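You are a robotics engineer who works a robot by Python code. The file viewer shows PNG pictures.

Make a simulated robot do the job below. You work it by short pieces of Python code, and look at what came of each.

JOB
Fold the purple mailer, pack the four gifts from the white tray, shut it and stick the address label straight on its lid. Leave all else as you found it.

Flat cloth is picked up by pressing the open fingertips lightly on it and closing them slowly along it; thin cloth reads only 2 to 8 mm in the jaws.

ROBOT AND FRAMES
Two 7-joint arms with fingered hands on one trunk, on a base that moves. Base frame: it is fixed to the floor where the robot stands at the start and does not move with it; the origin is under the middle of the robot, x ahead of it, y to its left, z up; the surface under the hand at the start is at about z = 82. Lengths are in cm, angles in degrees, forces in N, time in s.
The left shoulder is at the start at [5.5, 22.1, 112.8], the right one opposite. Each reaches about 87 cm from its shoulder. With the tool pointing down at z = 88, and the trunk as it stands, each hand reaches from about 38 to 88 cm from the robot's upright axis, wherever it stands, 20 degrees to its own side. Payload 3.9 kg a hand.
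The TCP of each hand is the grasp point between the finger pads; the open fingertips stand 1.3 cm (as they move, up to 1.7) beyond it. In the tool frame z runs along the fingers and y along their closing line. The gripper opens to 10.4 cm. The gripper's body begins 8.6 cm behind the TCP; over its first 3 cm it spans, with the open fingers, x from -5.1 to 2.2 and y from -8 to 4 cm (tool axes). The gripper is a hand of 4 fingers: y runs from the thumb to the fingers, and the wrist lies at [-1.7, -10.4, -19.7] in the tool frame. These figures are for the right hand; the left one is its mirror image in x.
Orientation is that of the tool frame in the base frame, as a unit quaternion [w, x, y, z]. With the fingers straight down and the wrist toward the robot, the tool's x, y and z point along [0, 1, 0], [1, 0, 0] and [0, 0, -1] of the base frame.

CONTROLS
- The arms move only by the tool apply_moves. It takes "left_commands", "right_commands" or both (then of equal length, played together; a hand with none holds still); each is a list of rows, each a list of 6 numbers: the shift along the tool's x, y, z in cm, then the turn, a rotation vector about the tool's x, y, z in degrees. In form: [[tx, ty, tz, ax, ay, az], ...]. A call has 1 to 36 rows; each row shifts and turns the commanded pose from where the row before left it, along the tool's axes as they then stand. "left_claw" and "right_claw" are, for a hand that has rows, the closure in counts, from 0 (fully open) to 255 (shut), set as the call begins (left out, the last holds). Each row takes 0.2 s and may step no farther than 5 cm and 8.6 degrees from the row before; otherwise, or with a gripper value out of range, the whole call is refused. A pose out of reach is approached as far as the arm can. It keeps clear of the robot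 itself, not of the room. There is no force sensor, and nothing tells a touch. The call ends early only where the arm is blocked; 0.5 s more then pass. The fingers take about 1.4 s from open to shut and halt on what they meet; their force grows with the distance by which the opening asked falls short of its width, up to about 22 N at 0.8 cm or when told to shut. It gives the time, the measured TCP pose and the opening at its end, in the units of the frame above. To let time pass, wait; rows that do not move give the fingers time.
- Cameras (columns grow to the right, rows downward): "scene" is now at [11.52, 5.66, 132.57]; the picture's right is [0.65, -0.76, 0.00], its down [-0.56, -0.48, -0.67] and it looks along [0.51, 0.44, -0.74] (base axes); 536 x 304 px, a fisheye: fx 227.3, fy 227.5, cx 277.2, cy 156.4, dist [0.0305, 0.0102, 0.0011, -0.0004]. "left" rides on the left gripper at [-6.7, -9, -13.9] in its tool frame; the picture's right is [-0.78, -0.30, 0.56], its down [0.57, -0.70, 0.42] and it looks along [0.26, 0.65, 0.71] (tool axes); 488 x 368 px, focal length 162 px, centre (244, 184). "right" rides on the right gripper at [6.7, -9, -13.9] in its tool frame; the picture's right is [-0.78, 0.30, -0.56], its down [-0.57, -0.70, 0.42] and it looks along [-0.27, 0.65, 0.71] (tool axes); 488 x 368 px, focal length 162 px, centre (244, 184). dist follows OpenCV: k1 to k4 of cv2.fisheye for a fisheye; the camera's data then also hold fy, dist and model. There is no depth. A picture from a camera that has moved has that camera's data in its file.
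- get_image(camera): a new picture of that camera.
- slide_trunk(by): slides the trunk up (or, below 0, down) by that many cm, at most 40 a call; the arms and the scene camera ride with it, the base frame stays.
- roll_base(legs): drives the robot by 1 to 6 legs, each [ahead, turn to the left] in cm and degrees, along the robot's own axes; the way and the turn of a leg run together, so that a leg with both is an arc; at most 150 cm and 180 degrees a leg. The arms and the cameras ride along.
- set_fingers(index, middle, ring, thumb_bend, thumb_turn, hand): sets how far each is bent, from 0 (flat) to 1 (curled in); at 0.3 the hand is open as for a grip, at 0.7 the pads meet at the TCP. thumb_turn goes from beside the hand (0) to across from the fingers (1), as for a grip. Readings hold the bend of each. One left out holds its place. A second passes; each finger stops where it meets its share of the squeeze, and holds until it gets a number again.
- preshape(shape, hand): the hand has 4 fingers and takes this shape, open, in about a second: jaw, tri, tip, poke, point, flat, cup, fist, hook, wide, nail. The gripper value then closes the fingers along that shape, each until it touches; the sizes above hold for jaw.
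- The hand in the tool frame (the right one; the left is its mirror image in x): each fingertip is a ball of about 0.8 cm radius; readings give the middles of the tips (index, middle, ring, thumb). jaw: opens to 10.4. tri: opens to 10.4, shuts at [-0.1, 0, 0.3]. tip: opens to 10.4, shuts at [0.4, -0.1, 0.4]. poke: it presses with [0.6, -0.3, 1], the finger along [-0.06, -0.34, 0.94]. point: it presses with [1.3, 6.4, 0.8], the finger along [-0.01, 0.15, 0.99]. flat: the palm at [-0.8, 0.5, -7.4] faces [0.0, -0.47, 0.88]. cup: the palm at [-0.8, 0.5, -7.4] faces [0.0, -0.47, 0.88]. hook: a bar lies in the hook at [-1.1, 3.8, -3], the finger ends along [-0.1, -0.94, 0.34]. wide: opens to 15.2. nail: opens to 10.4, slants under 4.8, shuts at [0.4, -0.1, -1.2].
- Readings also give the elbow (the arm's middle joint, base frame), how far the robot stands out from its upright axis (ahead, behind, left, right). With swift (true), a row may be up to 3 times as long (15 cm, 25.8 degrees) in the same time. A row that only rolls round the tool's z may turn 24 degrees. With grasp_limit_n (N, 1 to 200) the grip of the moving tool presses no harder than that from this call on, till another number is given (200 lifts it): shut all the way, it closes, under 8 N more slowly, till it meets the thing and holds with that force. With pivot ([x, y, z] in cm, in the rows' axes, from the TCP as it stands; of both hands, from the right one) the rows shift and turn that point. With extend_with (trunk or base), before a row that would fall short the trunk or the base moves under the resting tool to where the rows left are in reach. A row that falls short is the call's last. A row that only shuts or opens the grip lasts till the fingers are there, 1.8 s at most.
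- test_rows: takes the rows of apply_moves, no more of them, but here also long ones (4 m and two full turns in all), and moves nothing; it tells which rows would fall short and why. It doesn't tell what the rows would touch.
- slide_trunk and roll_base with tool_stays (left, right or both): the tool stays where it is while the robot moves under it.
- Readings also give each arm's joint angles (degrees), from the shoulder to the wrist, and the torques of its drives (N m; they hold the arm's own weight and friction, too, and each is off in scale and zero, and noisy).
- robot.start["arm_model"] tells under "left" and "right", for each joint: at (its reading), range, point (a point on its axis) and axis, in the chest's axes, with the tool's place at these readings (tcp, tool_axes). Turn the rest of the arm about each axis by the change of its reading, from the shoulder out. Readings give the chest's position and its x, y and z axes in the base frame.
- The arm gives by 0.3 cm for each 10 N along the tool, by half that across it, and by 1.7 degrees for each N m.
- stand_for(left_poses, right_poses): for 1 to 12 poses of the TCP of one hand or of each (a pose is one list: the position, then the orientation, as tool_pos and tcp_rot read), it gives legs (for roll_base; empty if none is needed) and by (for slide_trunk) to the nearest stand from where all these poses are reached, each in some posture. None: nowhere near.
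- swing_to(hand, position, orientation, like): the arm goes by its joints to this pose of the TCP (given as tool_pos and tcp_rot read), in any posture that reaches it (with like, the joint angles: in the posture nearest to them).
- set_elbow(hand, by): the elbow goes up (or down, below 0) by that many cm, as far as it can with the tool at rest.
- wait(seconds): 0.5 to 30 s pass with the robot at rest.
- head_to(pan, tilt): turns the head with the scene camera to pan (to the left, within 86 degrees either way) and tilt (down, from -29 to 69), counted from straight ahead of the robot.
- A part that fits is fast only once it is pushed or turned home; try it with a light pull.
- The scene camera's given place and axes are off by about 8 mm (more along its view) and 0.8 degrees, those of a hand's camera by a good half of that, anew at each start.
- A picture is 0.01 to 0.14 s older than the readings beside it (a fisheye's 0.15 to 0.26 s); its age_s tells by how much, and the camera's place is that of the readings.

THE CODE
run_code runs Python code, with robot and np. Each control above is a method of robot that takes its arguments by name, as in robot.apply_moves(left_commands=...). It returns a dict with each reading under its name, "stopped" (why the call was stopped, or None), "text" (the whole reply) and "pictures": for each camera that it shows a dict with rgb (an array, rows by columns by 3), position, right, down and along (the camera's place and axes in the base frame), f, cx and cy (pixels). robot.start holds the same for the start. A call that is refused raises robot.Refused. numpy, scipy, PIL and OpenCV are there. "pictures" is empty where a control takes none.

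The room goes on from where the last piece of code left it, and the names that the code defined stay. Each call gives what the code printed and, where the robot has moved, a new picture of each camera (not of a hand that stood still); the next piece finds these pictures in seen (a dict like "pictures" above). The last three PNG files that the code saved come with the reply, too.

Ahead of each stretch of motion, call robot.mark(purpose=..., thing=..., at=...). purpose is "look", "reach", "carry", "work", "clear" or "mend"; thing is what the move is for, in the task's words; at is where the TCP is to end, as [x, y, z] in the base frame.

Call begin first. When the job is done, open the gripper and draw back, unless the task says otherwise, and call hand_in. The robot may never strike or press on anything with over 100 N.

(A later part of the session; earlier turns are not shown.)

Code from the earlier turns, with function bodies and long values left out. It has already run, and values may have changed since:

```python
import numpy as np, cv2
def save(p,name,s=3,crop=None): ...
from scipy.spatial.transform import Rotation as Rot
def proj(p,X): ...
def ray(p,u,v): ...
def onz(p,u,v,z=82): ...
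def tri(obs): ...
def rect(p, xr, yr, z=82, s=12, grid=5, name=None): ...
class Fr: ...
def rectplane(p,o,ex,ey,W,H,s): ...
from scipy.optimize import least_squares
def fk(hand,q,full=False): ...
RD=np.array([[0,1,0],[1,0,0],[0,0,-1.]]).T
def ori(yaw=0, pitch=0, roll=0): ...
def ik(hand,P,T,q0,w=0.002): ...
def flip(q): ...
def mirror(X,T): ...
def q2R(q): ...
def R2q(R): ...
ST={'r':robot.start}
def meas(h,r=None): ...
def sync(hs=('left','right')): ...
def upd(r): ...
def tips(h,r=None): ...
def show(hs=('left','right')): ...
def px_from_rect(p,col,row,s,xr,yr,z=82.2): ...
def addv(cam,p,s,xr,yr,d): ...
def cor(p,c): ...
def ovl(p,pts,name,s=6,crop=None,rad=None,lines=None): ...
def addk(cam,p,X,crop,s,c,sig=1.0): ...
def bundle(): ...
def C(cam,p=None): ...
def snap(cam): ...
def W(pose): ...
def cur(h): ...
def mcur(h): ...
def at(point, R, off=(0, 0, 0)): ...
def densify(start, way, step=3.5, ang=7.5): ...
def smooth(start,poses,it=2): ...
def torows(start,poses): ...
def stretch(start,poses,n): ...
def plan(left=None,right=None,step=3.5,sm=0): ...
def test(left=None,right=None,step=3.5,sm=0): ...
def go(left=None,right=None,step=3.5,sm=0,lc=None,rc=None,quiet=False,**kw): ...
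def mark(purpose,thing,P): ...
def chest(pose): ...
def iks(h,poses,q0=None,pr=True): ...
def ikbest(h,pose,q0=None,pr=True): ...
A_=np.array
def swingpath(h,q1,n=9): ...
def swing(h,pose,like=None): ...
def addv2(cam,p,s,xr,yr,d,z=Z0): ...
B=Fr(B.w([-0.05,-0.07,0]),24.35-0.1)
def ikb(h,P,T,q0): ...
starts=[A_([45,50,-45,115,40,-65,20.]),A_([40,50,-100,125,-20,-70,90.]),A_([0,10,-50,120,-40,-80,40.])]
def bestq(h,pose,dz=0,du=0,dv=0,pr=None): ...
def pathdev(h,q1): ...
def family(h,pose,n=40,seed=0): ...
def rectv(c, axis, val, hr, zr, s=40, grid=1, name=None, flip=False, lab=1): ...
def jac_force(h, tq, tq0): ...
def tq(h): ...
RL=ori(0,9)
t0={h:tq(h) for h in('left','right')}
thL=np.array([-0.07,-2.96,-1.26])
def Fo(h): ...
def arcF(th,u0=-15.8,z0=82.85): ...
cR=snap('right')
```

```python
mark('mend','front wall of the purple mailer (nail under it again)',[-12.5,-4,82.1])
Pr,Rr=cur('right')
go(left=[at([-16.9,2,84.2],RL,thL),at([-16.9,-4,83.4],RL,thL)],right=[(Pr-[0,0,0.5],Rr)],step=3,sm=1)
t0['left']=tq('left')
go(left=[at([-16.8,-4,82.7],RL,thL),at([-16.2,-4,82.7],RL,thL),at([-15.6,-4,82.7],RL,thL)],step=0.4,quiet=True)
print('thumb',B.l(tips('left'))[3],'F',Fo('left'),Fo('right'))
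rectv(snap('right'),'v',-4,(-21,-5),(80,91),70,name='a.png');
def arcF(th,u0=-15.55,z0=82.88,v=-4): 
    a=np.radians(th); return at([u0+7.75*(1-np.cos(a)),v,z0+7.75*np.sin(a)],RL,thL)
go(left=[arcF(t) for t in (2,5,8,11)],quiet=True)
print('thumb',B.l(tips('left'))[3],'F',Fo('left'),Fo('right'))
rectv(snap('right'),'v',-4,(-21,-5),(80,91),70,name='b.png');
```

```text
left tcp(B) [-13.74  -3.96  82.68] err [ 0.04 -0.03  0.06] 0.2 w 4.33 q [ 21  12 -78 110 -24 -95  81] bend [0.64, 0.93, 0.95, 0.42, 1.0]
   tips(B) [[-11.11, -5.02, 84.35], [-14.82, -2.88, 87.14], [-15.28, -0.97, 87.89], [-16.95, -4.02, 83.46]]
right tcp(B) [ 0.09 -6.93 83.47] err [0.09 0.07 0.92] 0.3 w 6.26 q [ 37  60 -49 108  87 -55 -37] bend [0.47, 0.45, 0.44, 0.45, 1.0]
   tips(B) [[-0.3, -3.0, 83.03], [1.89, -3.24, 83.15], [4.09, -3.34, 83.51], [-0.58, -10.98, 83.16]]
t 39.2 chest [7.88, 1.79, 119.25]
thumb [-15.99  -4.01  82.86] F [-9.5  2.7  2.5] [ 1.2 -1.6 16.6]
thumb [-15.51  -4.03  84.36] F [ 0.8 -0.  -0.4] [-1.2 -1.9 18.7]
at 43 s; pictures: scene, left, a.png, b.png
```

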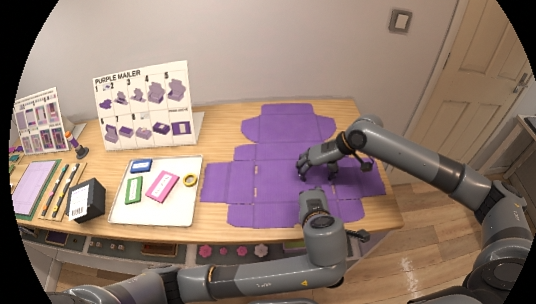

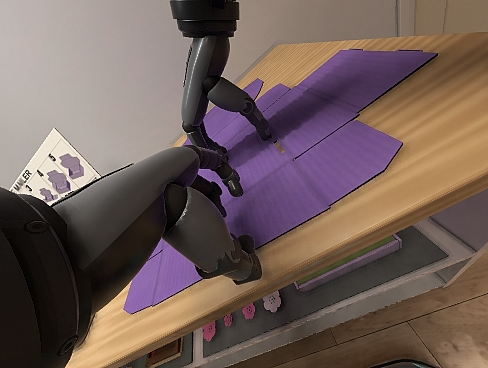

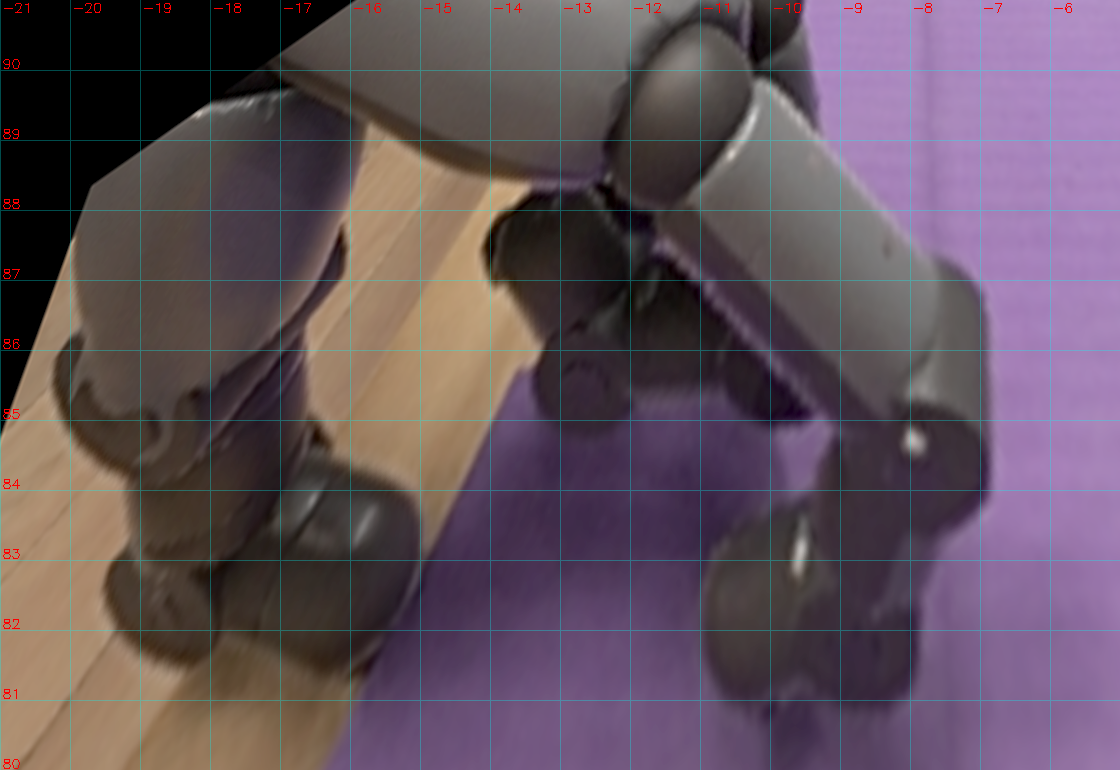

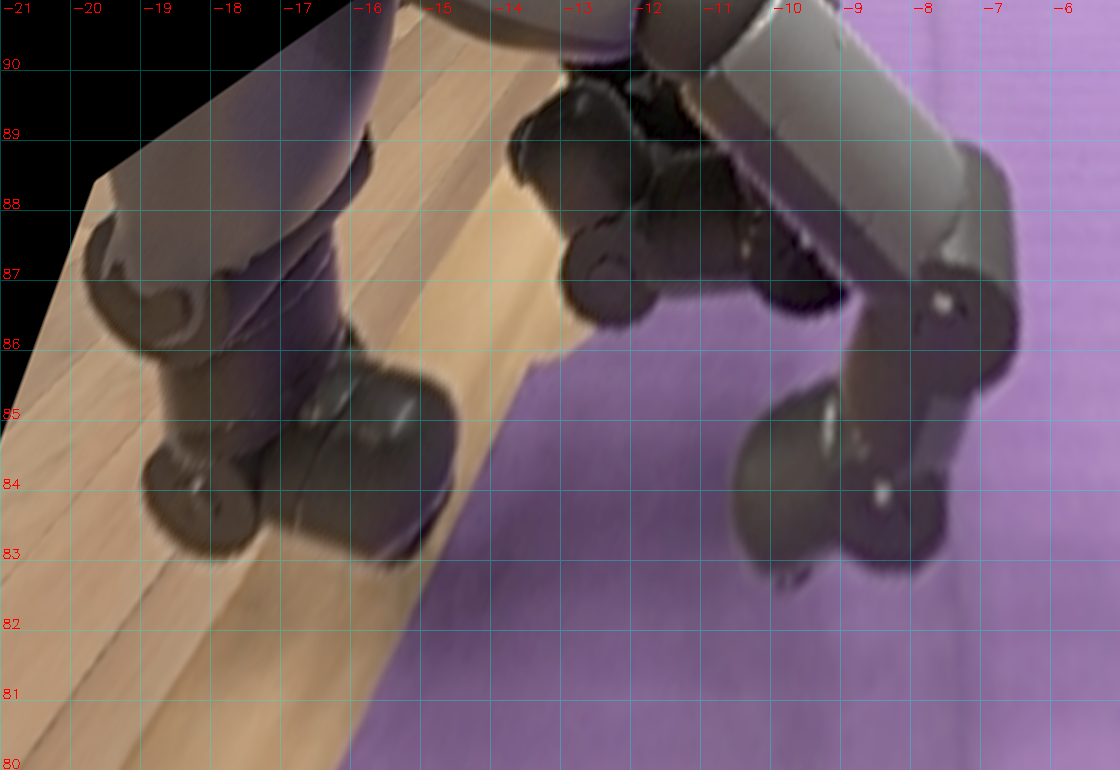

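```python
HD,HW=7.92,12.25
def rotab(p,d,deg):
    R=Rot.from_rotvec(np.radians(deg)*np.asarray(d,float)).as_matrix(); p=np.asarray(p,float); M=np.eye(4); M[:3,:3]=R; M[:3,3]=p-R@p; return M
def model(pose,a=None,z=82.1):
    # pose (u,v,psi) in frame B ; a: fold angles
    a=a or {}; g=lambda k:a.get(k,0.)
    M0=rotab([0,0,0],[0,0,1],pose[2]); M0[:3,3]=[pose[0],pose[1],z]
    out={}
    def add(n,M,pts): 
        P=np.array([[x,y,0,1] for x,y in pts],float); out[n]=(P@M.T)[:,:3]
    add('base',M0,[(-HD,-HW),(-HD,HW),(HD,HW),(HD,-HW)])
    Mf=M0@rotab([-HD,0,0],[0,1,0],g('f')); add('f',Mf,[(-HD,-12.1),(-HD,12.1),(-15.7,12.1),(-15.7,-12.1)])
    Mb=M0@rotab([HD,0,0],[0,-1,0],g('b')); add('b',Mb,[(HD,-12.1),(HD,12.1),(15.65,12.1),(15.65,-12.1)])
    Ml=Mb@rotab([15.65,0,0],[0,-1,0],g('lid')); add('lid',Ml,[(15.65,-11.3),(15.65,11.3),(31.0,11.3),(31.0,-11.3)])
    Mt=Ml@rotab([31.0,0,0],[0,-1,0],g('t')); add('t',Mt,[(31,-10.75),(31,10.75),(36.6,10.75),(37.7,10.3),(38.1,9.2),(38.1,-9.2),(37.7,-10.3),(36.6,-10.75)])
    for s,n in((1,'L'),(-1,'R')):
        add('ef'+n,Mf@rotab([0,12.1*s,0],[s,0,0],g('ef'+n)),[(-8.2,12.1*s),(-8.2,19.2*s),(-8.5,19.52*s),(-14.0,19.52*s),(-15.2,17*s),(-15.5,12.1*s)])
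        add('eb'+n,Mb@rotab([0,12.1*s,0],[s,0,0],g('eb'+n)),[(8.2,12.1*s),(8.2,19.2*s),(8.5,19.52*s),(14.0,19.52*s),(15.2,17*s),(15.5,12.1*s)])
        add('w'+n,Ml@rotab([0,11.3*s,0],[s,0,0],g('w'+n)),[(15.8,11.3*s),(16.3,13*s),(17.6,14.9*s),(19.8,16.7*s),(22.4,18.1*s),(28.15,18.1*s),(30.4,11.3*s)])
        Mo=M0@rotab([0,HW*s,0],[s,0,0],g('o'+n)); add('o'+n,Mo,[(-7.95,HW*s),(-7.95,20.1*s),(7.95,20.1*s),(7.95,HW*s)])
        Ms=Mo@rotab([0,20.1*s,0],[s,0,0],g('s'+n)); add('s'+n,Ms,[(-7.6,20.1*s),(-7.6,20.8*s),(7.6,20.8*s),(7.6,20.1*s)])
        Mi=Ms@rotab([0,20.8*s,0],[s,0,0],g('i'+n)); add('i'+n,Mi,[(-7.6,20.8*s),(-7.3,28.42*s),(7.3,28.42*s),(7.6,20.8*s)])
        for k,uu in(('F',-4.2),('B',4.2)): add('sl'+k+n,M0,[(uu-1.62,11.45*s),(uu-1.62,11.95*s),(uu+1.62,11.95*s),(uu+1.62,11.45*s)])
    return out
def wire(m): return [np.vstack([p,p[:1]]) for p in m.values()]
def purple(rgb):
    f=rgb.astype(float)+8; return (f[...,2]-f[...,1])/(f[...,2]+f[...,1])
def flatmask(pose,G):
    c,s=np.cos(np.radians(pose[2])),np.sin(np.radians(pose[2])); return None
from scipy.ndimage import map_coordinates
def edgefit(cams,pose,a,edges,free=(),posefree=True,rng=3.0,it=3,pr=True):
    # edges: (panel,i) outer edges that show purple against non-purple
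    x=np.r_[pose,[a.get(k,0.) for k in free]].astype(float); x0=x.copy()
    def samples(x):
        aa=dict(a); aa.update(zip(free,x[3:])); m=model(x[:3],aa); P=[];D=[];Cn=[]
        for n,i in edges:
            p=m[n]; A,Bq=p[i],p[(i+1)%len(p)]; k=EN.setdefault((n,i),max(2,int(np.linalg.norm(Bq-A)/0.7)))
            for t in (np.arange(k)+.5)/k: P.append(A+(Bq-A)*t); D.append(A+(Bq-A)*(t+0.02)); Cn.append(p.mean(0))
        return np.array(P),np.array(D),np.array(Cn)
    EN={}
    for _ in range(it):
        P,D,Cn=samples(x); T=[]
        for c in cams:
            pm=purple(c['rgb']); H,Wd=pm.shape; uv=proj(c,P); d=proj(c,D)-uv; d/=np.linalg.norm(d,axis=1)[:,None]; n=np.stack([-d[:,1],d[:,0]],1)
            n*=-np.sign(((proj(c,Cn)-uv)*n).sum(1))[:,None]
            ts=np.arange(-rng-2,rng+2.01,.25); sel=[];tg=[]
            for j in range(len(P)):
                if not(np.all(np.isfinite(uv[j])) and np.all(np.isfinite(n[j])) and 5<uv[j,0]<Wd-5 and 5<uv[j,1]<H-5): continue
                pts=uv[j]+ts[:,None]*n[j]; pf=map_coordinates(pm,[pts[:,1],pts[:,0]],order=1)
                i0,o0=pf[:5].mean(),pf[-5:].mean()
                if i0<0.1 or o0>-0.03: continue
                k=np.where(pf<(i0+o0)/2)[0][0]
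                if k==0: continue
                t=ts[k-1]+.25*(pf[k-1]-(i0+o0)/2)/(pf[k-1]-pf[k]); sel.append(j); tg.append(uv[j]+t*n[j])
            T.append((c,np.array(sel,int),np.array(tg).reshape(-1,2),n))
        def f(x):
            P,_,_=samples(x); r=[((proj(c,P[s])-tg)*n[s]).sum(1) for c,s,tg,n in T if len(s)]
            return np.concatenate(r+[(x[:3]-x0[:3])*(0.01 if posefree else 100),(x[3:]-x0[3:])*0.01])
        r=least_squares(f,x,loss='soft_l1',f_scale=0.5); x=r.x
    if pr: print('fit',x.round(2),'n',[len(t[1]) for t in T],'rms',np.sqrt(np.mean(r.fun**2)).round(2))
    return x
FLAT=[('f',2),('t',4),('t',1),('t',7)]+[(n+s,i) for s in'LR' for n,i in(('ef',2),('ef',3),('ef',4),('eb',2),('eb',3),('w',3),('w',4),('w',5),('i',0),('i',1),('i',2))]
cs,cl,cr=snap('scene'),snap('left'),snap('right')
pose=edgefit([cs],(0.8,0,-1.3),{},FLAT,rng=4); edgefit([cl,cr],pose,{},FLAT,rng=5)
ovl(cs,[],'a.png',5,(180,85,410,245),lines=wire(model(pose)));
ovl(cr,[],'b.png',3,lines=wire(model(pose)));
```

```text
fit [ 0.7   0.05 -1.21] n [218] rms 0.44
fit [ 0.84 -0.17 -1.32] n [124, 83] rms 1.51
at 43 s; pictures: a.png, b.png
```

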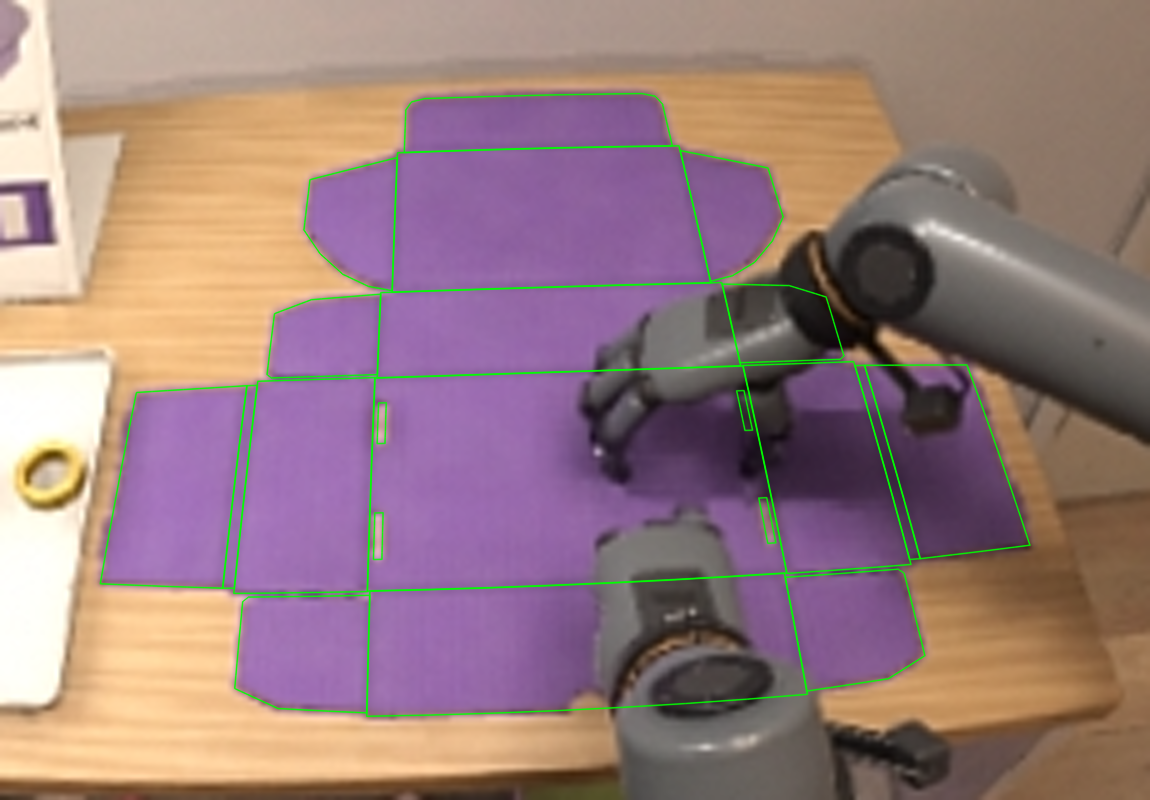

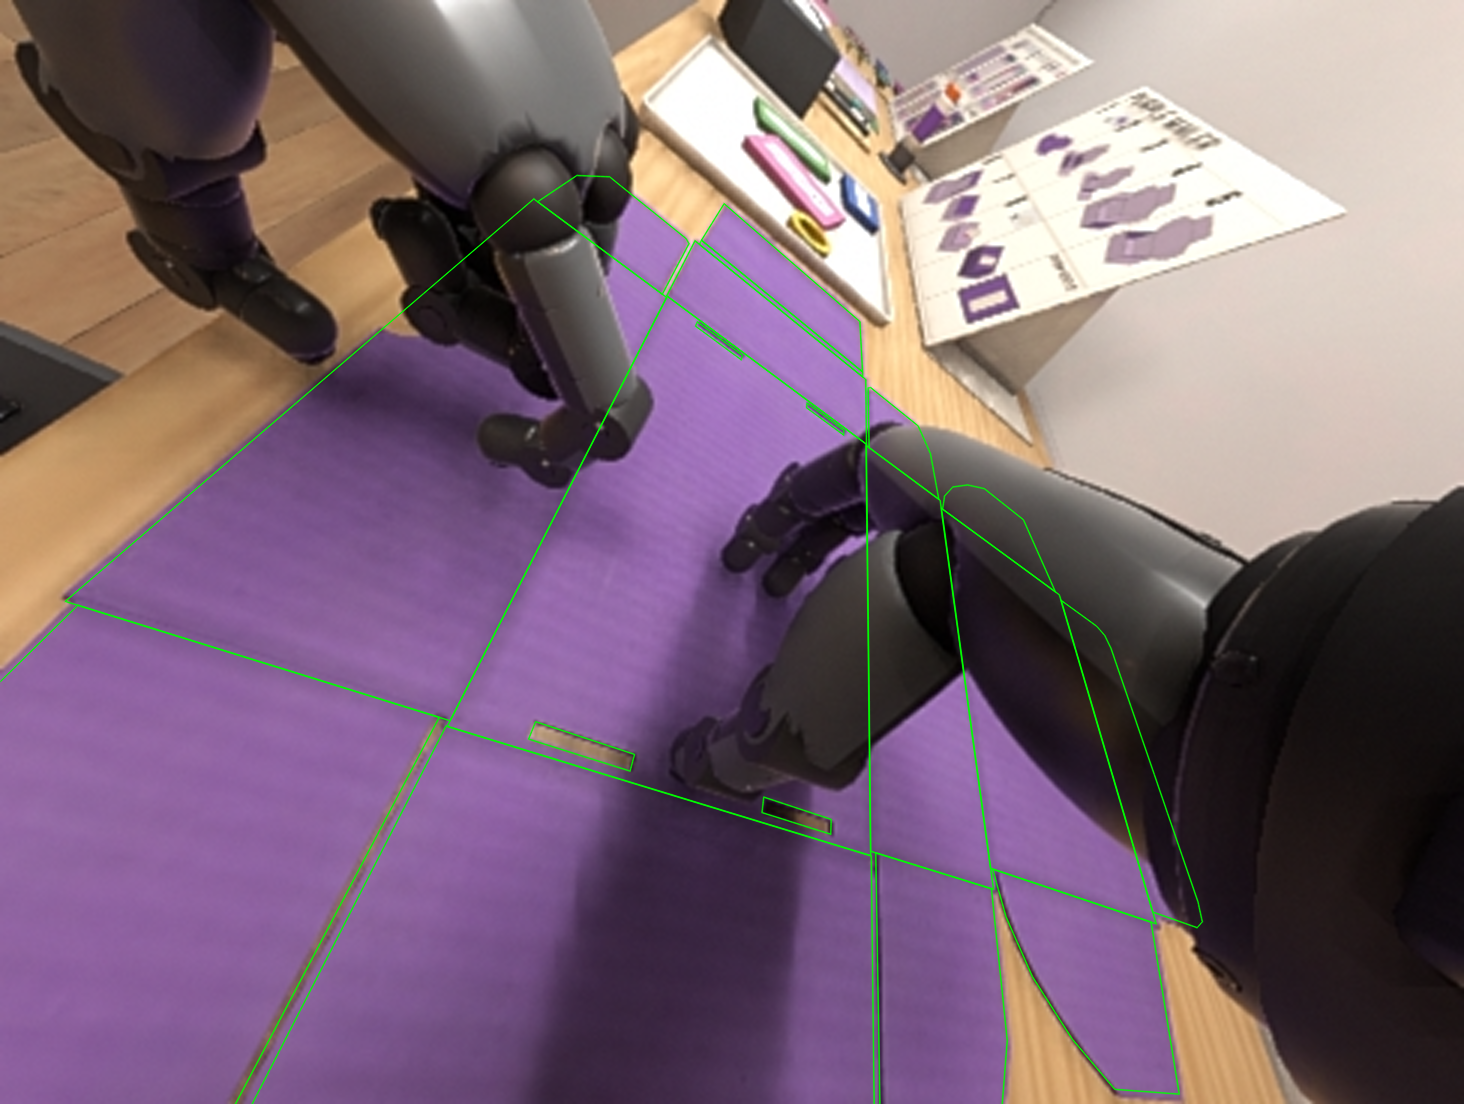

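```python
def Ry(p): return Rot.from_euler('y',-p,degrees=True).as_matrix()
def Rz(p): return Rot.from_euler('z',p,degrees=True).as_matrix()
def Rx(p): return Rot.from_euler('x',p,degrees=True).as_matrix()
def hyp(h,nm,X,T,D=50.4,L=-2.4,zc=119.2,q0=None):
    P=A_(X,float)+[D,L,-zc]
    rs=sorted([ikb(h,P,T,s) for s in (starts if q0 is None else [q0])],key=lambda r:r[2]); q,e,c=rs[0]
    print(nm,h[0],q.round().astype(int),round(e,1),round(c,2),'elb',(fk(h,q,1)[2][3]+[-D,-L,zc]).round()); return q
for yw in (-15,0,25):
    hyp('right','front%d'%yw,(-13,-7,80.3),ori(yw,9)); hyp('right','frontup',(-3,-7,88),ori(yw,9))
hyp('left','hold',(1,6,83.3),ori(-80,0))
idx=A_([1.2,5.9,.3])
for zc in (119.2,111):
  q=None
  for p,th in ((-45,-4),(-25,40),(0,80),(25,115)):
    T=Ry(p)@Rz(-10)@Rx(75)@RD; X=A_([7.9+13*np.cos(np.radians(th)),-12.3,82.1+13*np.sin(np.radians(th))])
    q=hyp('right','wing %d'%th,at(X,T,idx)[0],T,zc=zc,q0=q)
```

```text
front-15 r [-22  17 -50 125 -45 -75  63] 0.0 0.18 elb [-53. -26.  92.]
frontup r [ -2   8 -41 122 -32 -87  49] 0.0 0.21 elb [-42. -22.  90.]
front0 r [-21  27 -49 130 -34 -67  54] 0.0 0.21 elb [-53. -31.  94.]
frontup r [ -3  15 -38 128 -19 -81  39] 0.0 0.2 elb [-43. -25.  91.]
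front25 r [ -2  59 -59 136 -14 -51  60] 0.0 0.27 elb [-43. -43. 102.]
frontup r [  0  30 -33 133   9 -70  22] 0.0 0.23 elb [-41. -33.  93.]
hold l [ 43  49 -58 108  76 -54 -23] 0.0 0.03 elb [-23.  42. 107.]
wing -4 r [ 31  39 -28  78  82 -56  70] 0.0 0.03 elb [-26. -35. 101.]
wing 40 r [ 16  44 -20 103  74 -44  70] 0.0 0.02 elb [-33. -39. 100.]
wing 80 r [  3  64 -35 118  44   0  89] 0.0 0.06 elb [-40. -45. 105.]
wing 115 r [-11  53 -34 112  27  27  72] 0.0 0.04 elb [-46. -42. 101.]
wing -4 r [ 35  47 -29  88  86 -58  81] 0.0 0.03 elb [-25. -38.  97.]
wing 40 r [ 20  50 -17 110  75 -49  80] 0.0 0.03 elb [-32. -41.  94.]
wing 80 r [  2  69 -24 127  49  -8  93] 0.0 0.13 elb [-40. -46. 100.]
wing 115 r [-17  48 -21 120   0  18 100] 0.0 0.1 elb [-49. -41.  91.]
at 43 s; pictures: none, as the robot has not moved
```

```python
def xform(pose,p0,p1):
    R=Rz(p1[2]-p0[2]); return R@(pose[0]-[p0[0],p0[1],0])+[p1[0],p1[1],0],R@pose[1]
p0=A_([0.75,0,-1.25]); p1=A_([-5.5,-13,-20.])
Pr,Rr=cur('right'); Pr=A_([Pr[0],Pr[1],83.05])
ss=[0,.03,.1,.2,.32,.44,.56,.68,.8,.9,.97,1]
wayR=[xform((Pr,Rr),p0,p0+(p1-p0)*s) for s in ss]
wayL=[(A_([-12.5,-1,87.]),ori(-8,9)),(A_([-4,13,92.]),ori(-60,0))]
test(left=wayL,right=wayR,step=2.5)
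mark('carry','purple mailer (slide it over the table edges)',wayR[-1][0])
go(left=wayL,right=wayR,step=2.5,sm=0)
print(Fo('right'))
cs=snap('scene'); pose=edgefit([cs],p1,{},FLAT,rng=5)
ovl(cs,[],'a.png',5,(200,85,470,275),lines=wire(model(pose)));
```

```text
12 rows: every row is in reach
left fingertips at the last pose, as now bent (base frame): [[50.8, 25.5, 93.2], [49.4, 29.1, 96.6], [50.3, 30.8, 97.4], [46.6, 29.6, 93.3]]
right fingertips at the last pose, as now bent (base frame): [[57.6, 0.6, 82.7], [59.7, 0.5, 82.8], [61.9, 0.5, 83.1], [58.1, -7.5, 82.8]]
left tcp(B) [-3.88 13.07 91.95] err [ 0.12  0.07 -0.05] 0.2 w 4.32 q [ 34  58 -45 129  62 -61   6] bend [0.64, 0.93, 0.95, 0.42, 1.0]
   tips(B) [[-3.38, 10.05, 93.19], [-3.14, 13.92, 96.53], [-1.65, 15.16, 97.34], [-5.44, 15.61, 93.22]]
right tcp(B) [ -8.24 -19.1   83.56] err [0.22 0.29 0.51] 1.0 w 6.87 q [ 13  91 -40 128  91 -32 -28] bend [0.44, 0.42, 0.44, 0.44, 1.0]
   tips(B) [[-7.25, -14.99, 83.19], [-5.19, -15.79, 83.22], [-3.31, -16.97, 83.66], [-10.17, -22.84, 83.16]]
t 45.6 chest [8.22, 1.92, 119.08]
[6.3 9.7 9.1]
fit [ 0.46 -9.65 -0.62] n [42] rms 0.93
at 46 s; pictures: scene, right, left, a.png
```

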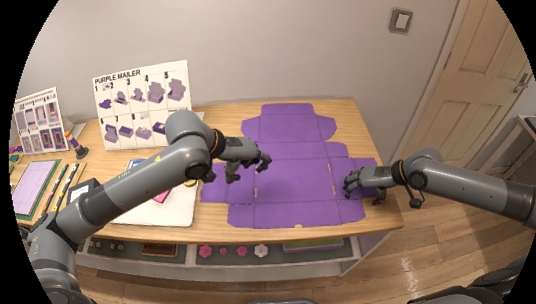

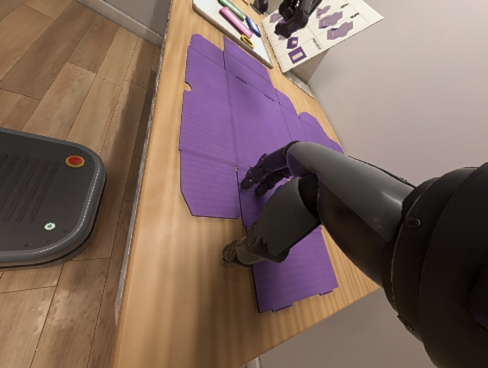

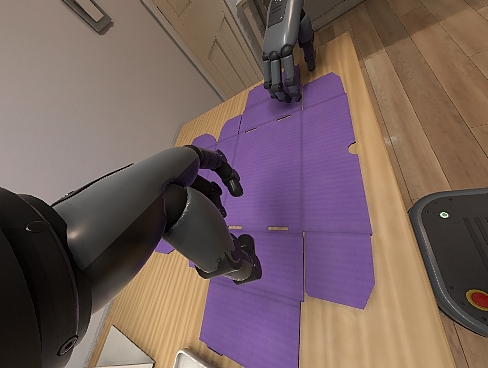

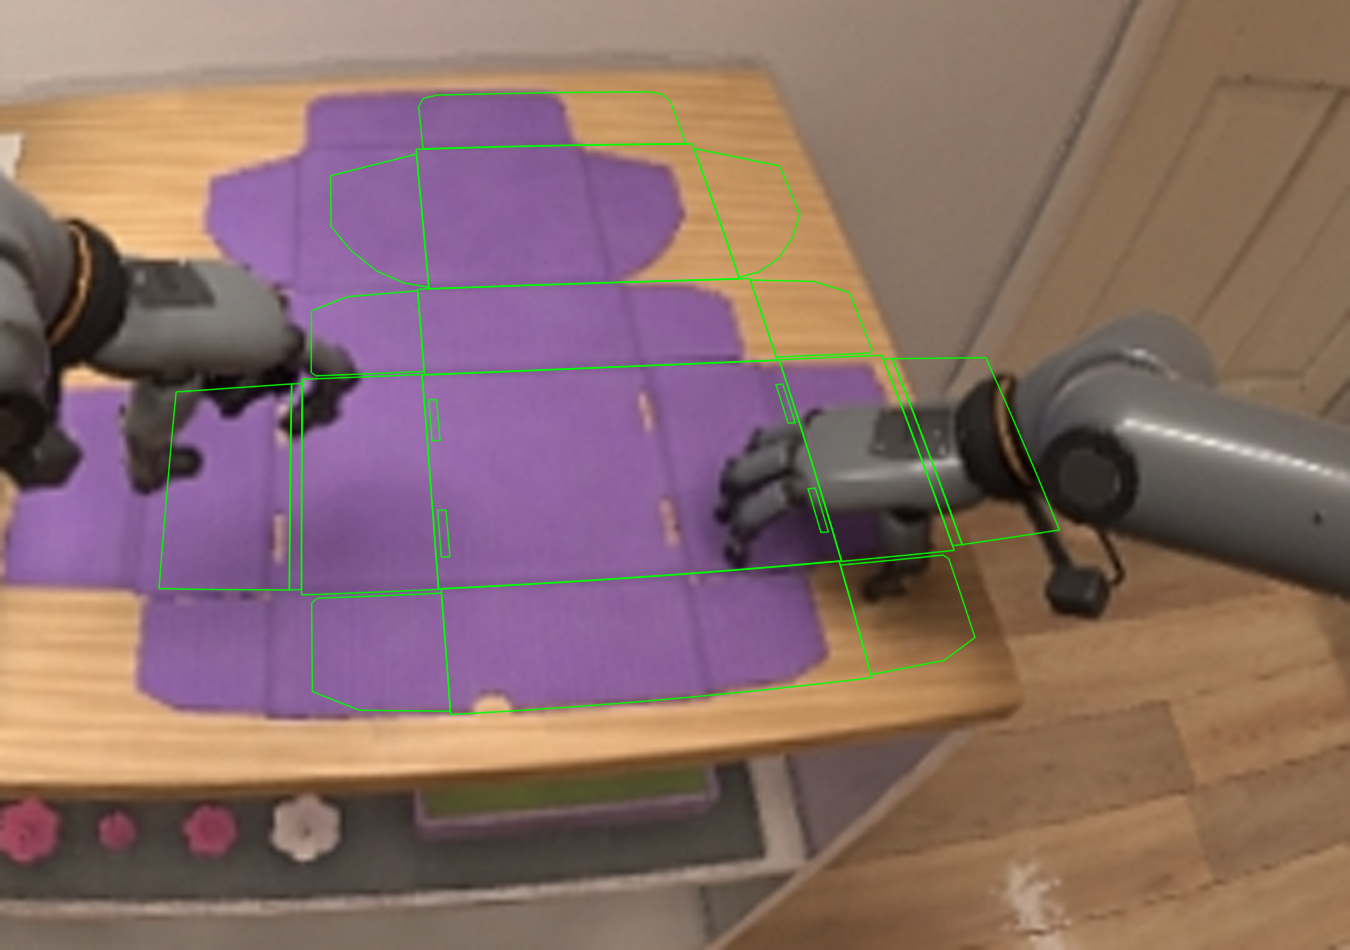

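```python
cs=snap('scene'); p0=edgefit([cs],(0.7,0,-1.2),{},FLAT,rng=4)
mark('mend','purple mailer (press with the pads to slide it)',[1.7,9,82])
upd(robot.preshape(shape='wide',hand='left')); print(ST['r']['left_fingertips'],ST['r']['left_bend'])
tz=max(t[2] for t in ST['r']['left_fingertips'])
zc=82.2+0.8+tz
go(left=[(A_([0.5,10,87.]),ori(-76,0)),(A_([1.7,9,zc+0.7]),ori(-81,0))],right=[(A_([-8.5,-20,87.]),ori(58,0)),(A_([-10,-29,91.]),ori(20,0))],step=2.5,sm=1,lc=0)
t0['left']=tq('left')
for dz in (0.2,-0.1,-0.4):
    go(left=[(A_([1.7,9,zc+dz]),ori(-81,0))],quiet=True); print(dz,mcur('left')[0],B.l(tips('left'))[:,2],Fo('left'))
```

```text
fit [ 0.65 -0.01 -1.18] n [211] rms 0.58
[[-1.54, 8.12, -1.41], [1.09, 8.2, -1.23], [3.67, 7.91, -1.44], [0.01, -8.3, -1.23]] [0.15, 0.17, 0.16, 0.0, 0.96]
left tcp(B) [ 1.7   8.95 82.54] err [-0.   -0.05  0.07] 0.2 w 15.15 q [ 43  42 -54 100  76 -58 -29] bend [0.14, 0.16, 0.13, 0.0, 0.96]
   tips(B) [[1.54, 0.54, 84.01], [4.09, 0.81, 83.79], [6.69, 1.29, 84.17], [0.32, 17.24, 84.01]]
right tcp(B) [ -9.93 -29.06  91.  ] err [ 0.07 -0.06  0.  ] 0.3 w 6.74 q [ 27 124 -69 139  35  -8  59] bend [0.44, 0.44, 0.44, 0.44, 1.0]
   tips(B) [[-6.49, -26.62, 90.58], [-5.77, -28.7, 90.57], [-4.82, -30.71, 91.02], [-13.93, -30.63, 90.66]]
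t 49.3 chest [8.22, 1.71, 119.09]
0.2 [ 1.77  8.94 82.01] [83.48 83.26 83.64 83.48] [0.  2.3 1. ]
-0.1 [ 1.67  8.91 81.65] [83.12 82.97 83.28 83.12] [1.1 0.6 0.6]
-0.4 [ 1.61  8.99 81.64] [83.16 83.03 83.35 83.1 ] [-0.   2.9  4.8]
at 51 s; pictures: scene, right, left
```

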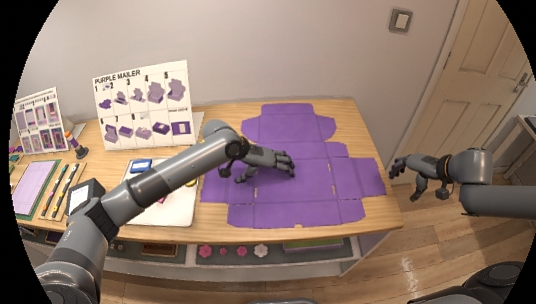

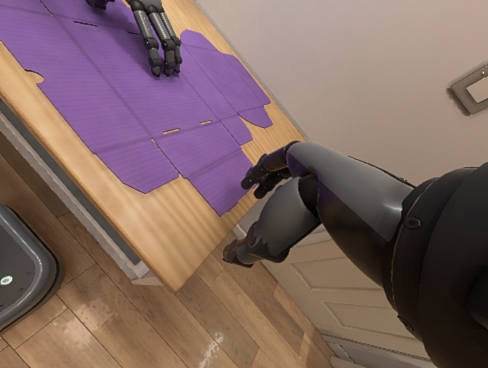

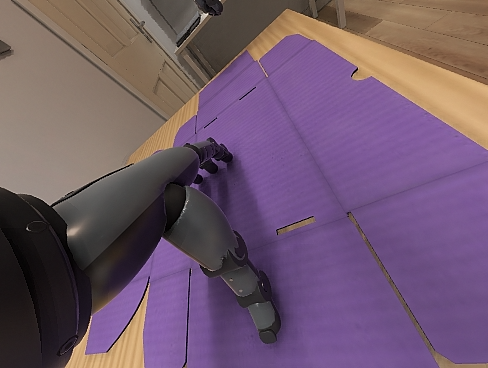

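```python
Pl,Rl=cur('left'); Pl=Pl-[0,0,0.2]
def dragto(s0,s1,n): return [xform((Pl,Rl),p0,p0+(p1-p0)*s) for s in np.linspace(s0,s1,n+1)[1:]]
test(left=dragto(0,1,10))
mark('carry','purple mailer (slide it over the table edges)',dragto(0,1,1)[-1][0])
go(left=dragto(0,0.22,4))
cs=snap('scene'); print('want',p0+(p1-p0)*.22); pose=edgefit([cs],p0+(p1-p0)*.2,{},FLAT,rng=6,it=5)
ovl(cs,[],'a.png',4,(180,85,470,275),lines=wire(model(pose)));
```

```text
10 rows: every row is in reach
left fingertips at the last pose, as now bent (base frame): [[59.2, 4.2, 82.7], [61.8, 4.8, 82.6], [64.3, 5.5, 82.9], [56.5, 20.8, 82.7]]
left tcp(B) [ 1.24  5.91 81.67] err [ 0.24 -0.13  0.5 ] 0.7 w 15.2 q [ 44  38 -56  97  76 -58 -32] bend [0.14, 0.15, 0.13, 0.0, 0.96]
   tips(B) [[0.52, -2.45, 83.26], [3.07, -2.32, 83.07], [5.71, -2.04, 83.44], [0.44, 14.23, 83.07]]
t 52.3 chest [8.24, 1.79, 119.07]
want [-0.7  -2.87 -5.32]
fit [ 0.64 -0.07 -1.18] n [210] rms 0.41
at 52 s; pictures: scene, left, a.png
```

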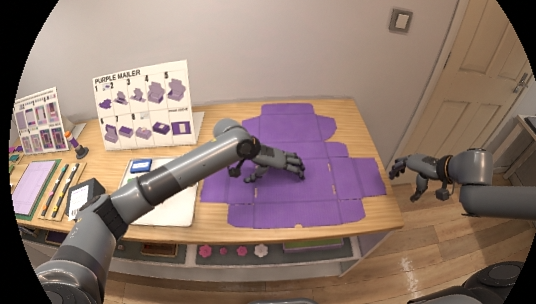

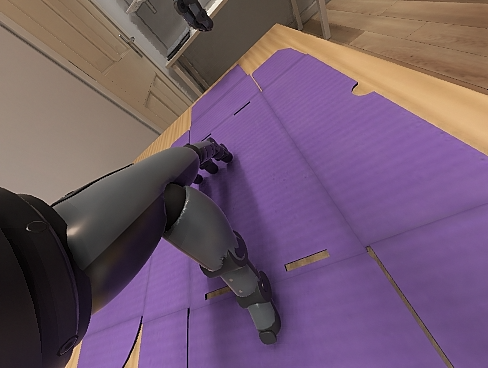

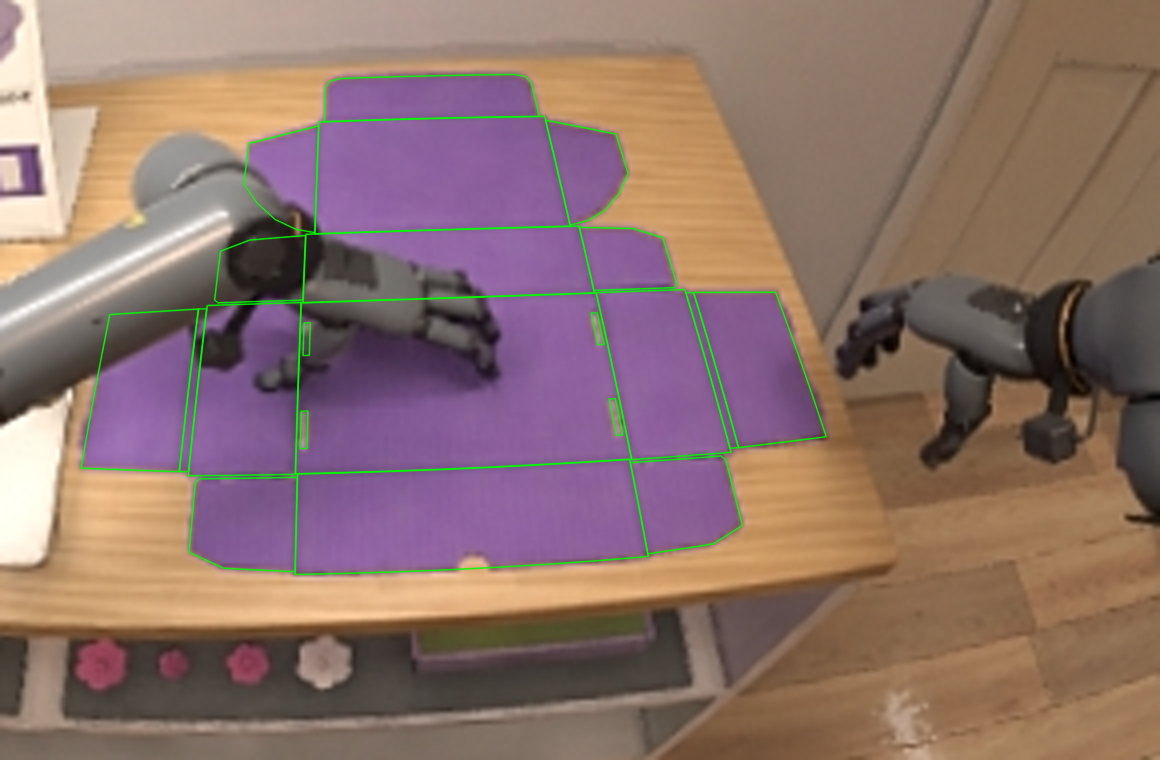

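```python
mark('reach','purple mailer (left wing, to push it by its edges)',[25,14.5,82])
Pl,Rl=cur('left')
go(left=[(Pl+[0.5,0.5,2.5],Rl)],quiet=True)
upd(robot.roll_base(legs=[[0,-20]],tool_stays='left')); sync(('right',)); show()
print(ST['r']['robot x, y, heading'],B.l(ST['r']['chest position']))
TW=A_([[-1.54,8.12,-1.41],[1.09,8.2,-1.23],[3.67,7.91,-1.44],[0.01,-8.3,-1.23]])
Rw=ori(-2.5,0,7)
def straddle(th,z): return xform(at([th[0],th[1],z],Rw,TW[3]),(0,0,0),p0)
a=straddle((16.4,15.6),83.6); print(a[0]+TW@a[1].T)
b=straddle((15.95,13.2),82.7); print(b[0]+TW@b[1].T)
test(left=[(A_([14,12,87.]),ori(-40,0,4)),a,b]+[xform(b,p0,p0+(p1-p0)*s) for s in (.25,.5,.75,1)])
```

```text
left tcp(B) [ 1.52  6.32 83.68] err [ 0.03 -0.22  0.01] 0.4 w 15.13 q [ 24  67 -41 117  80 -50 -25] bend [0.14, 0.16, 0.13, 0.0, 0.96]
   tips(B) [[0.73, -2.04, 85.23], [3.21, -1.84, 85.04], [5.93, -1.67, 85.39], [0.86, 14.72, 85.02]]
right tcp(B) [-24.45 -41.38  90.87] err [0. 0. 0.] 0.0 w 6.74 q [ 28 123 -70 139  34  -9  60] bend [0.44, 0.44, 0.44, 0.44, 1.0]
   tips(B) [[-20.37, -40.27, 90.44], [-20.42, -42.47, 90.45], [-20.22, -44.68, 90.91], [-28.74, -41.48, 90.53]]
t 56.6 chest [8.32, 1.71, 119.14]
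[8.3, 1.74, 4.7] [-51.94   5.8  119.14]
[[33.65 12.64 83.59]
 [33.9  15.26 83.73]
 [33.78 17.81 84.25]
 [17.37 15.25 83.6 ]]
[[33.16 10.24 82.69]
 [33.4  12.87 82.83]
 [33.28 15.42 83.35]
 [16.87 12.86 82.7 ]]
21 rows: every row is in reach
left fingertips at the last pose, as now bent (base frame): [[90.0, 16.9, 82.9], [90.0, 19.5, 83.0], [89.9, 22.0, 83.7], [73.3, 17.9, 82.9]]
at 57 s; pictures: scene, right, left
```

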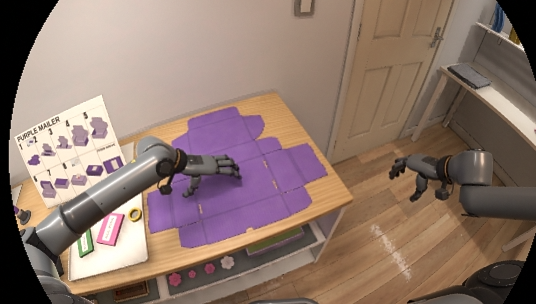

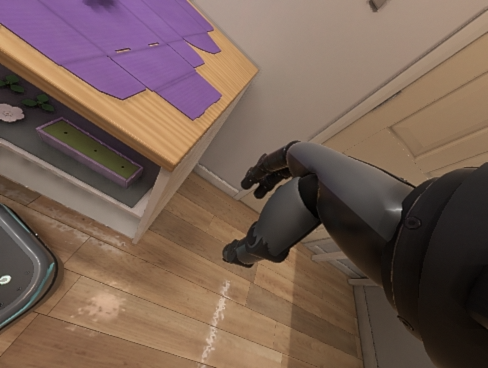

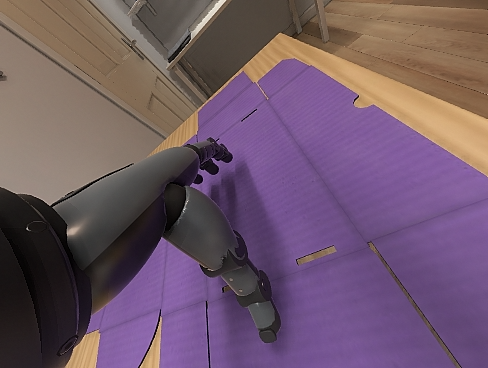

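```python
cs=snap('scene'); p0=edgefit([cs],p0,{},FLAT,rng=4)
Rw=ori(-1.3,0,7)
a=straddle((16.5,15.7),83.5); a2=straddle((16.45,15.5),82.7); b=straddle((16.0,13.6),82.68)
go(left=[(A_([14,12,86.5]),ori(-40,0,4)),(a[0]+[0,0,1],a[1]),a],sm=1,quiet=True)
t0['left']=tq('left')
go(left=[a2,b],step=0.7); print(Fo('left'))
cl=snap('left'); ovl(cl,[],'a.png',3,lines=wire(model(p0)));
```

```text
fit [ 0.72 -0.08 -1.17] n [241] rms 0.7
left tcp(B) [25.41 12.82 81.58] err [ 0.11 -0.16  0.12] 0.3 w 15.13 q [ 39  41 -42  72  23 -63  52] bend [0.14, 0.16, 0.13, 0.0, 0.96]
   tips(B) [[33.61, 10.84, 82.88], [33.72, 13.33, 82.98], [33.89, 15.99, 83.65], [17.0, 13.03, 82.98]]
t 61.4 chest [8.32, 1.7, 119.14]
[-1.1  1.6  1.1]
at 61 s; pictures: scene, left, a.png
```

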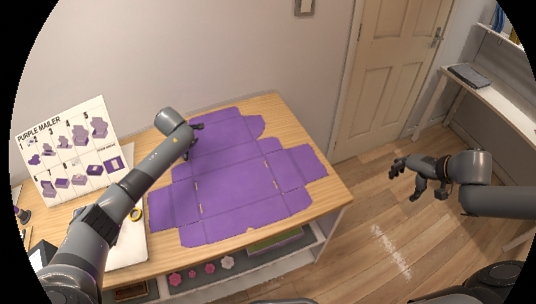

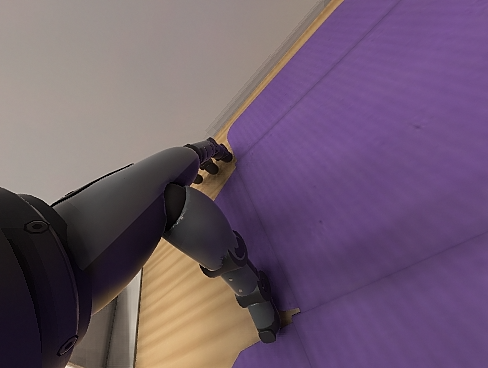

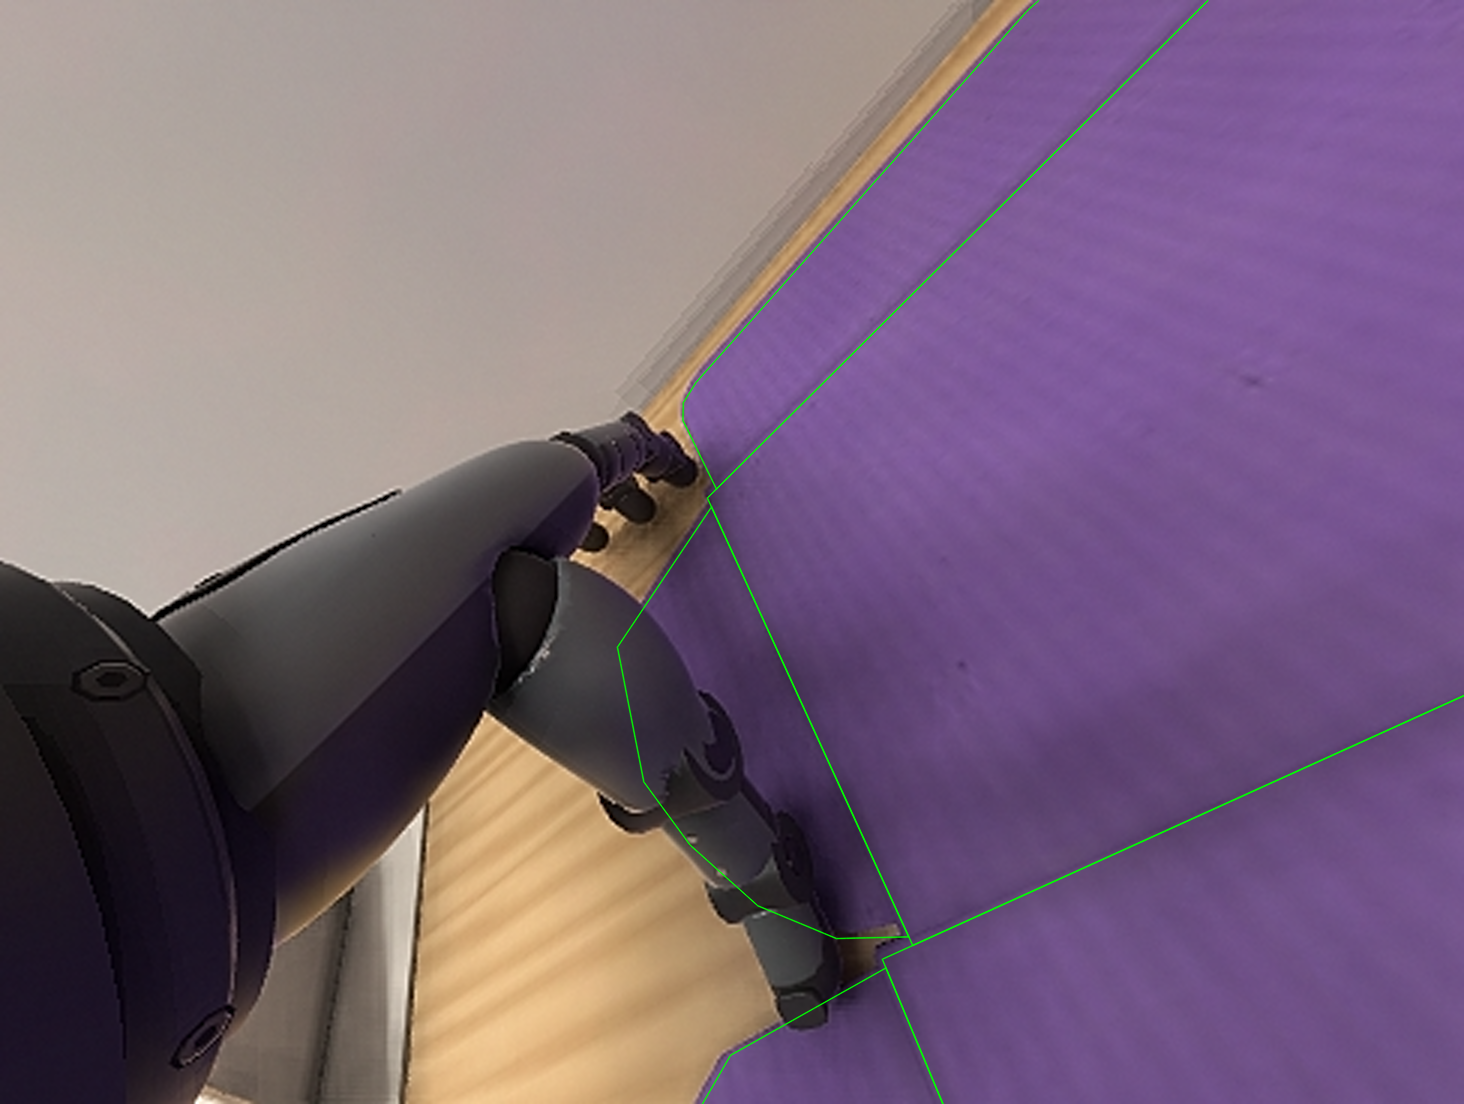

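```python
b=straddle((16.0,13.3),82.55)
def pushto(s0,s1,n): return [xform(b,p0,p0+(p1-p0)*s) for s in np.linspace(s0,s1,n+1)[1:]]
mark('carry','purple mailer (slide it over the table edges)',pushto(0,1,1)[-1][0])
go(left=[b]+pushto(0,0.25,6)); print(Fo('left'))
cs=snap('scene'); print('want',p0+(p1-p0)*.25); pose=edgefit([cs],p0+(p1-p0)*.23,{},FLAT,rng=6,it=5)
ovl(cs,[],'a.png',4,(110,80,400,275),lines=wire(model(pose)));
```

```text
left tcp(B) [24.76  7.18 81.31] err [ 0.07 -0.2  -0.02] 0.7 w 15.18 q [ 42  37 -46  70  23 -62  52] bend [0.14, 0.16, 0.13, 0.0, 0.96]
   tips(B) [[32.78, 4.59, 82.51], [33.09, 7.02, 82.71], [33.48, 9.66, 83.36], [16.39, 7.91, 82.84]]
t 63.3 chest [8.13, 1.77, 119.17]
[1.1 3.  2. ]
want [-0.83 -3.31 -5.87]
fit [-0.84 -3.02 -6.95] n [205] rms 0.49
at 63 s; pictures: scene, left, a.png
```

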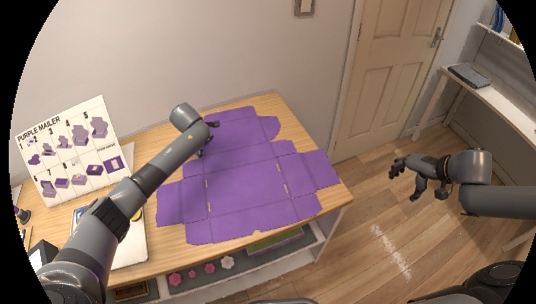

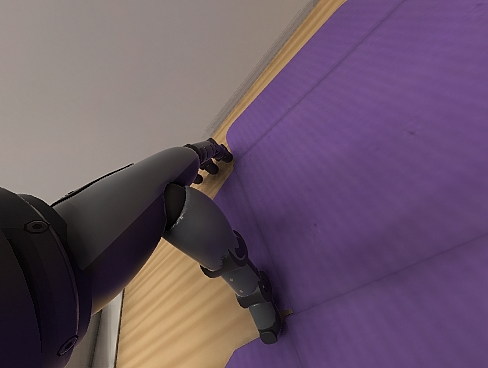

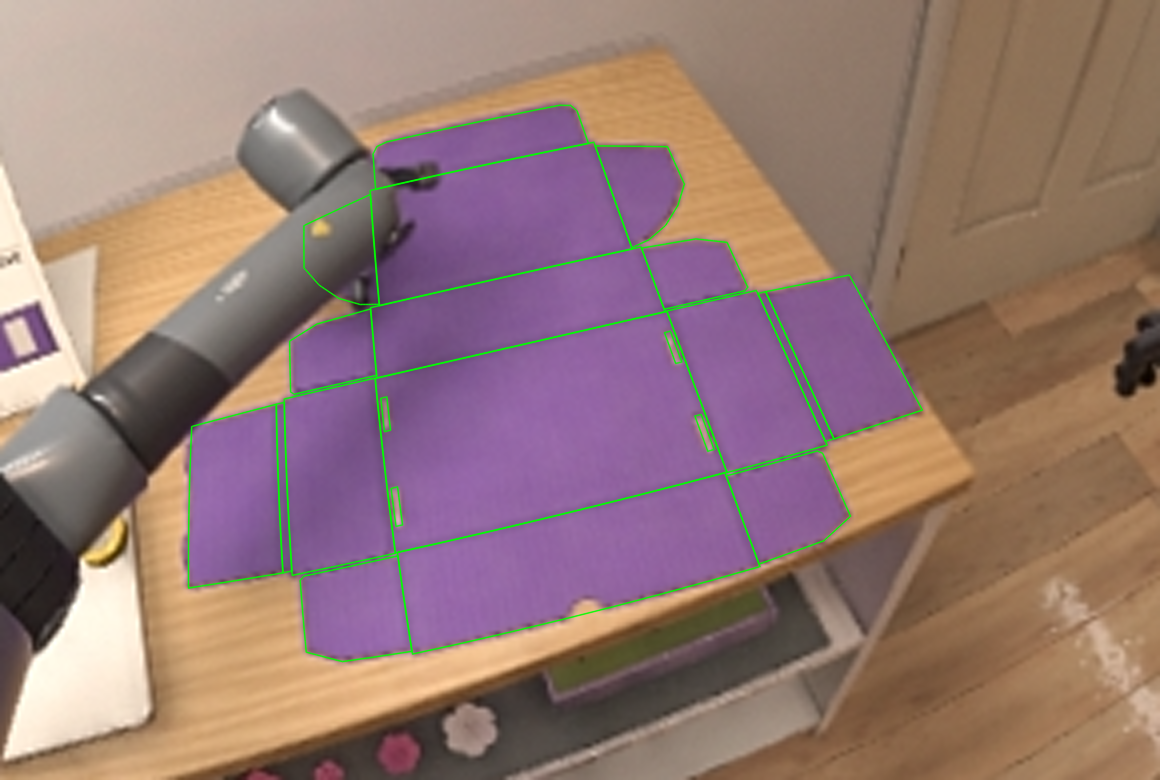

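```python
p1=A_([-5.5,-13.2,-19.2]); b=straddle((16.0,13.3),82.6)
go(left=pushto(0.25,1,16)); print(Fo('left'))
cs=snap('scene'); pose=edgefit([cs],p1+[0,.3,-1],{},FLAT,rng=6,it=5)
ovl(cs,[],'a.png',4,(130,70,420,265),lines=wire(model(pose)));
```

```text
left tcp(B) [21.73 -8.7  81.49] err [-0.08 -0.03  0.11] 0.4 w 15.17 q [ 53  20 -53  57  23 -59  47] bend [0.14, 0.16, 0.13, 0.0, 0.96]
   tips(B) [[28.9, -13.13, 82.6], [29.79, -10.8, 82.87], [30.79, -8.32, 83.53], [13.84, -5.94, 83.0]]
t 67.0 chest [8.14, 1.77, 119.16]
[ 3.   5.1 -0. ]
fit [ -5.22  -7.81 -28.15] n [170] rms 0.61
at 67 s; pictures: scene, left, a.png
```

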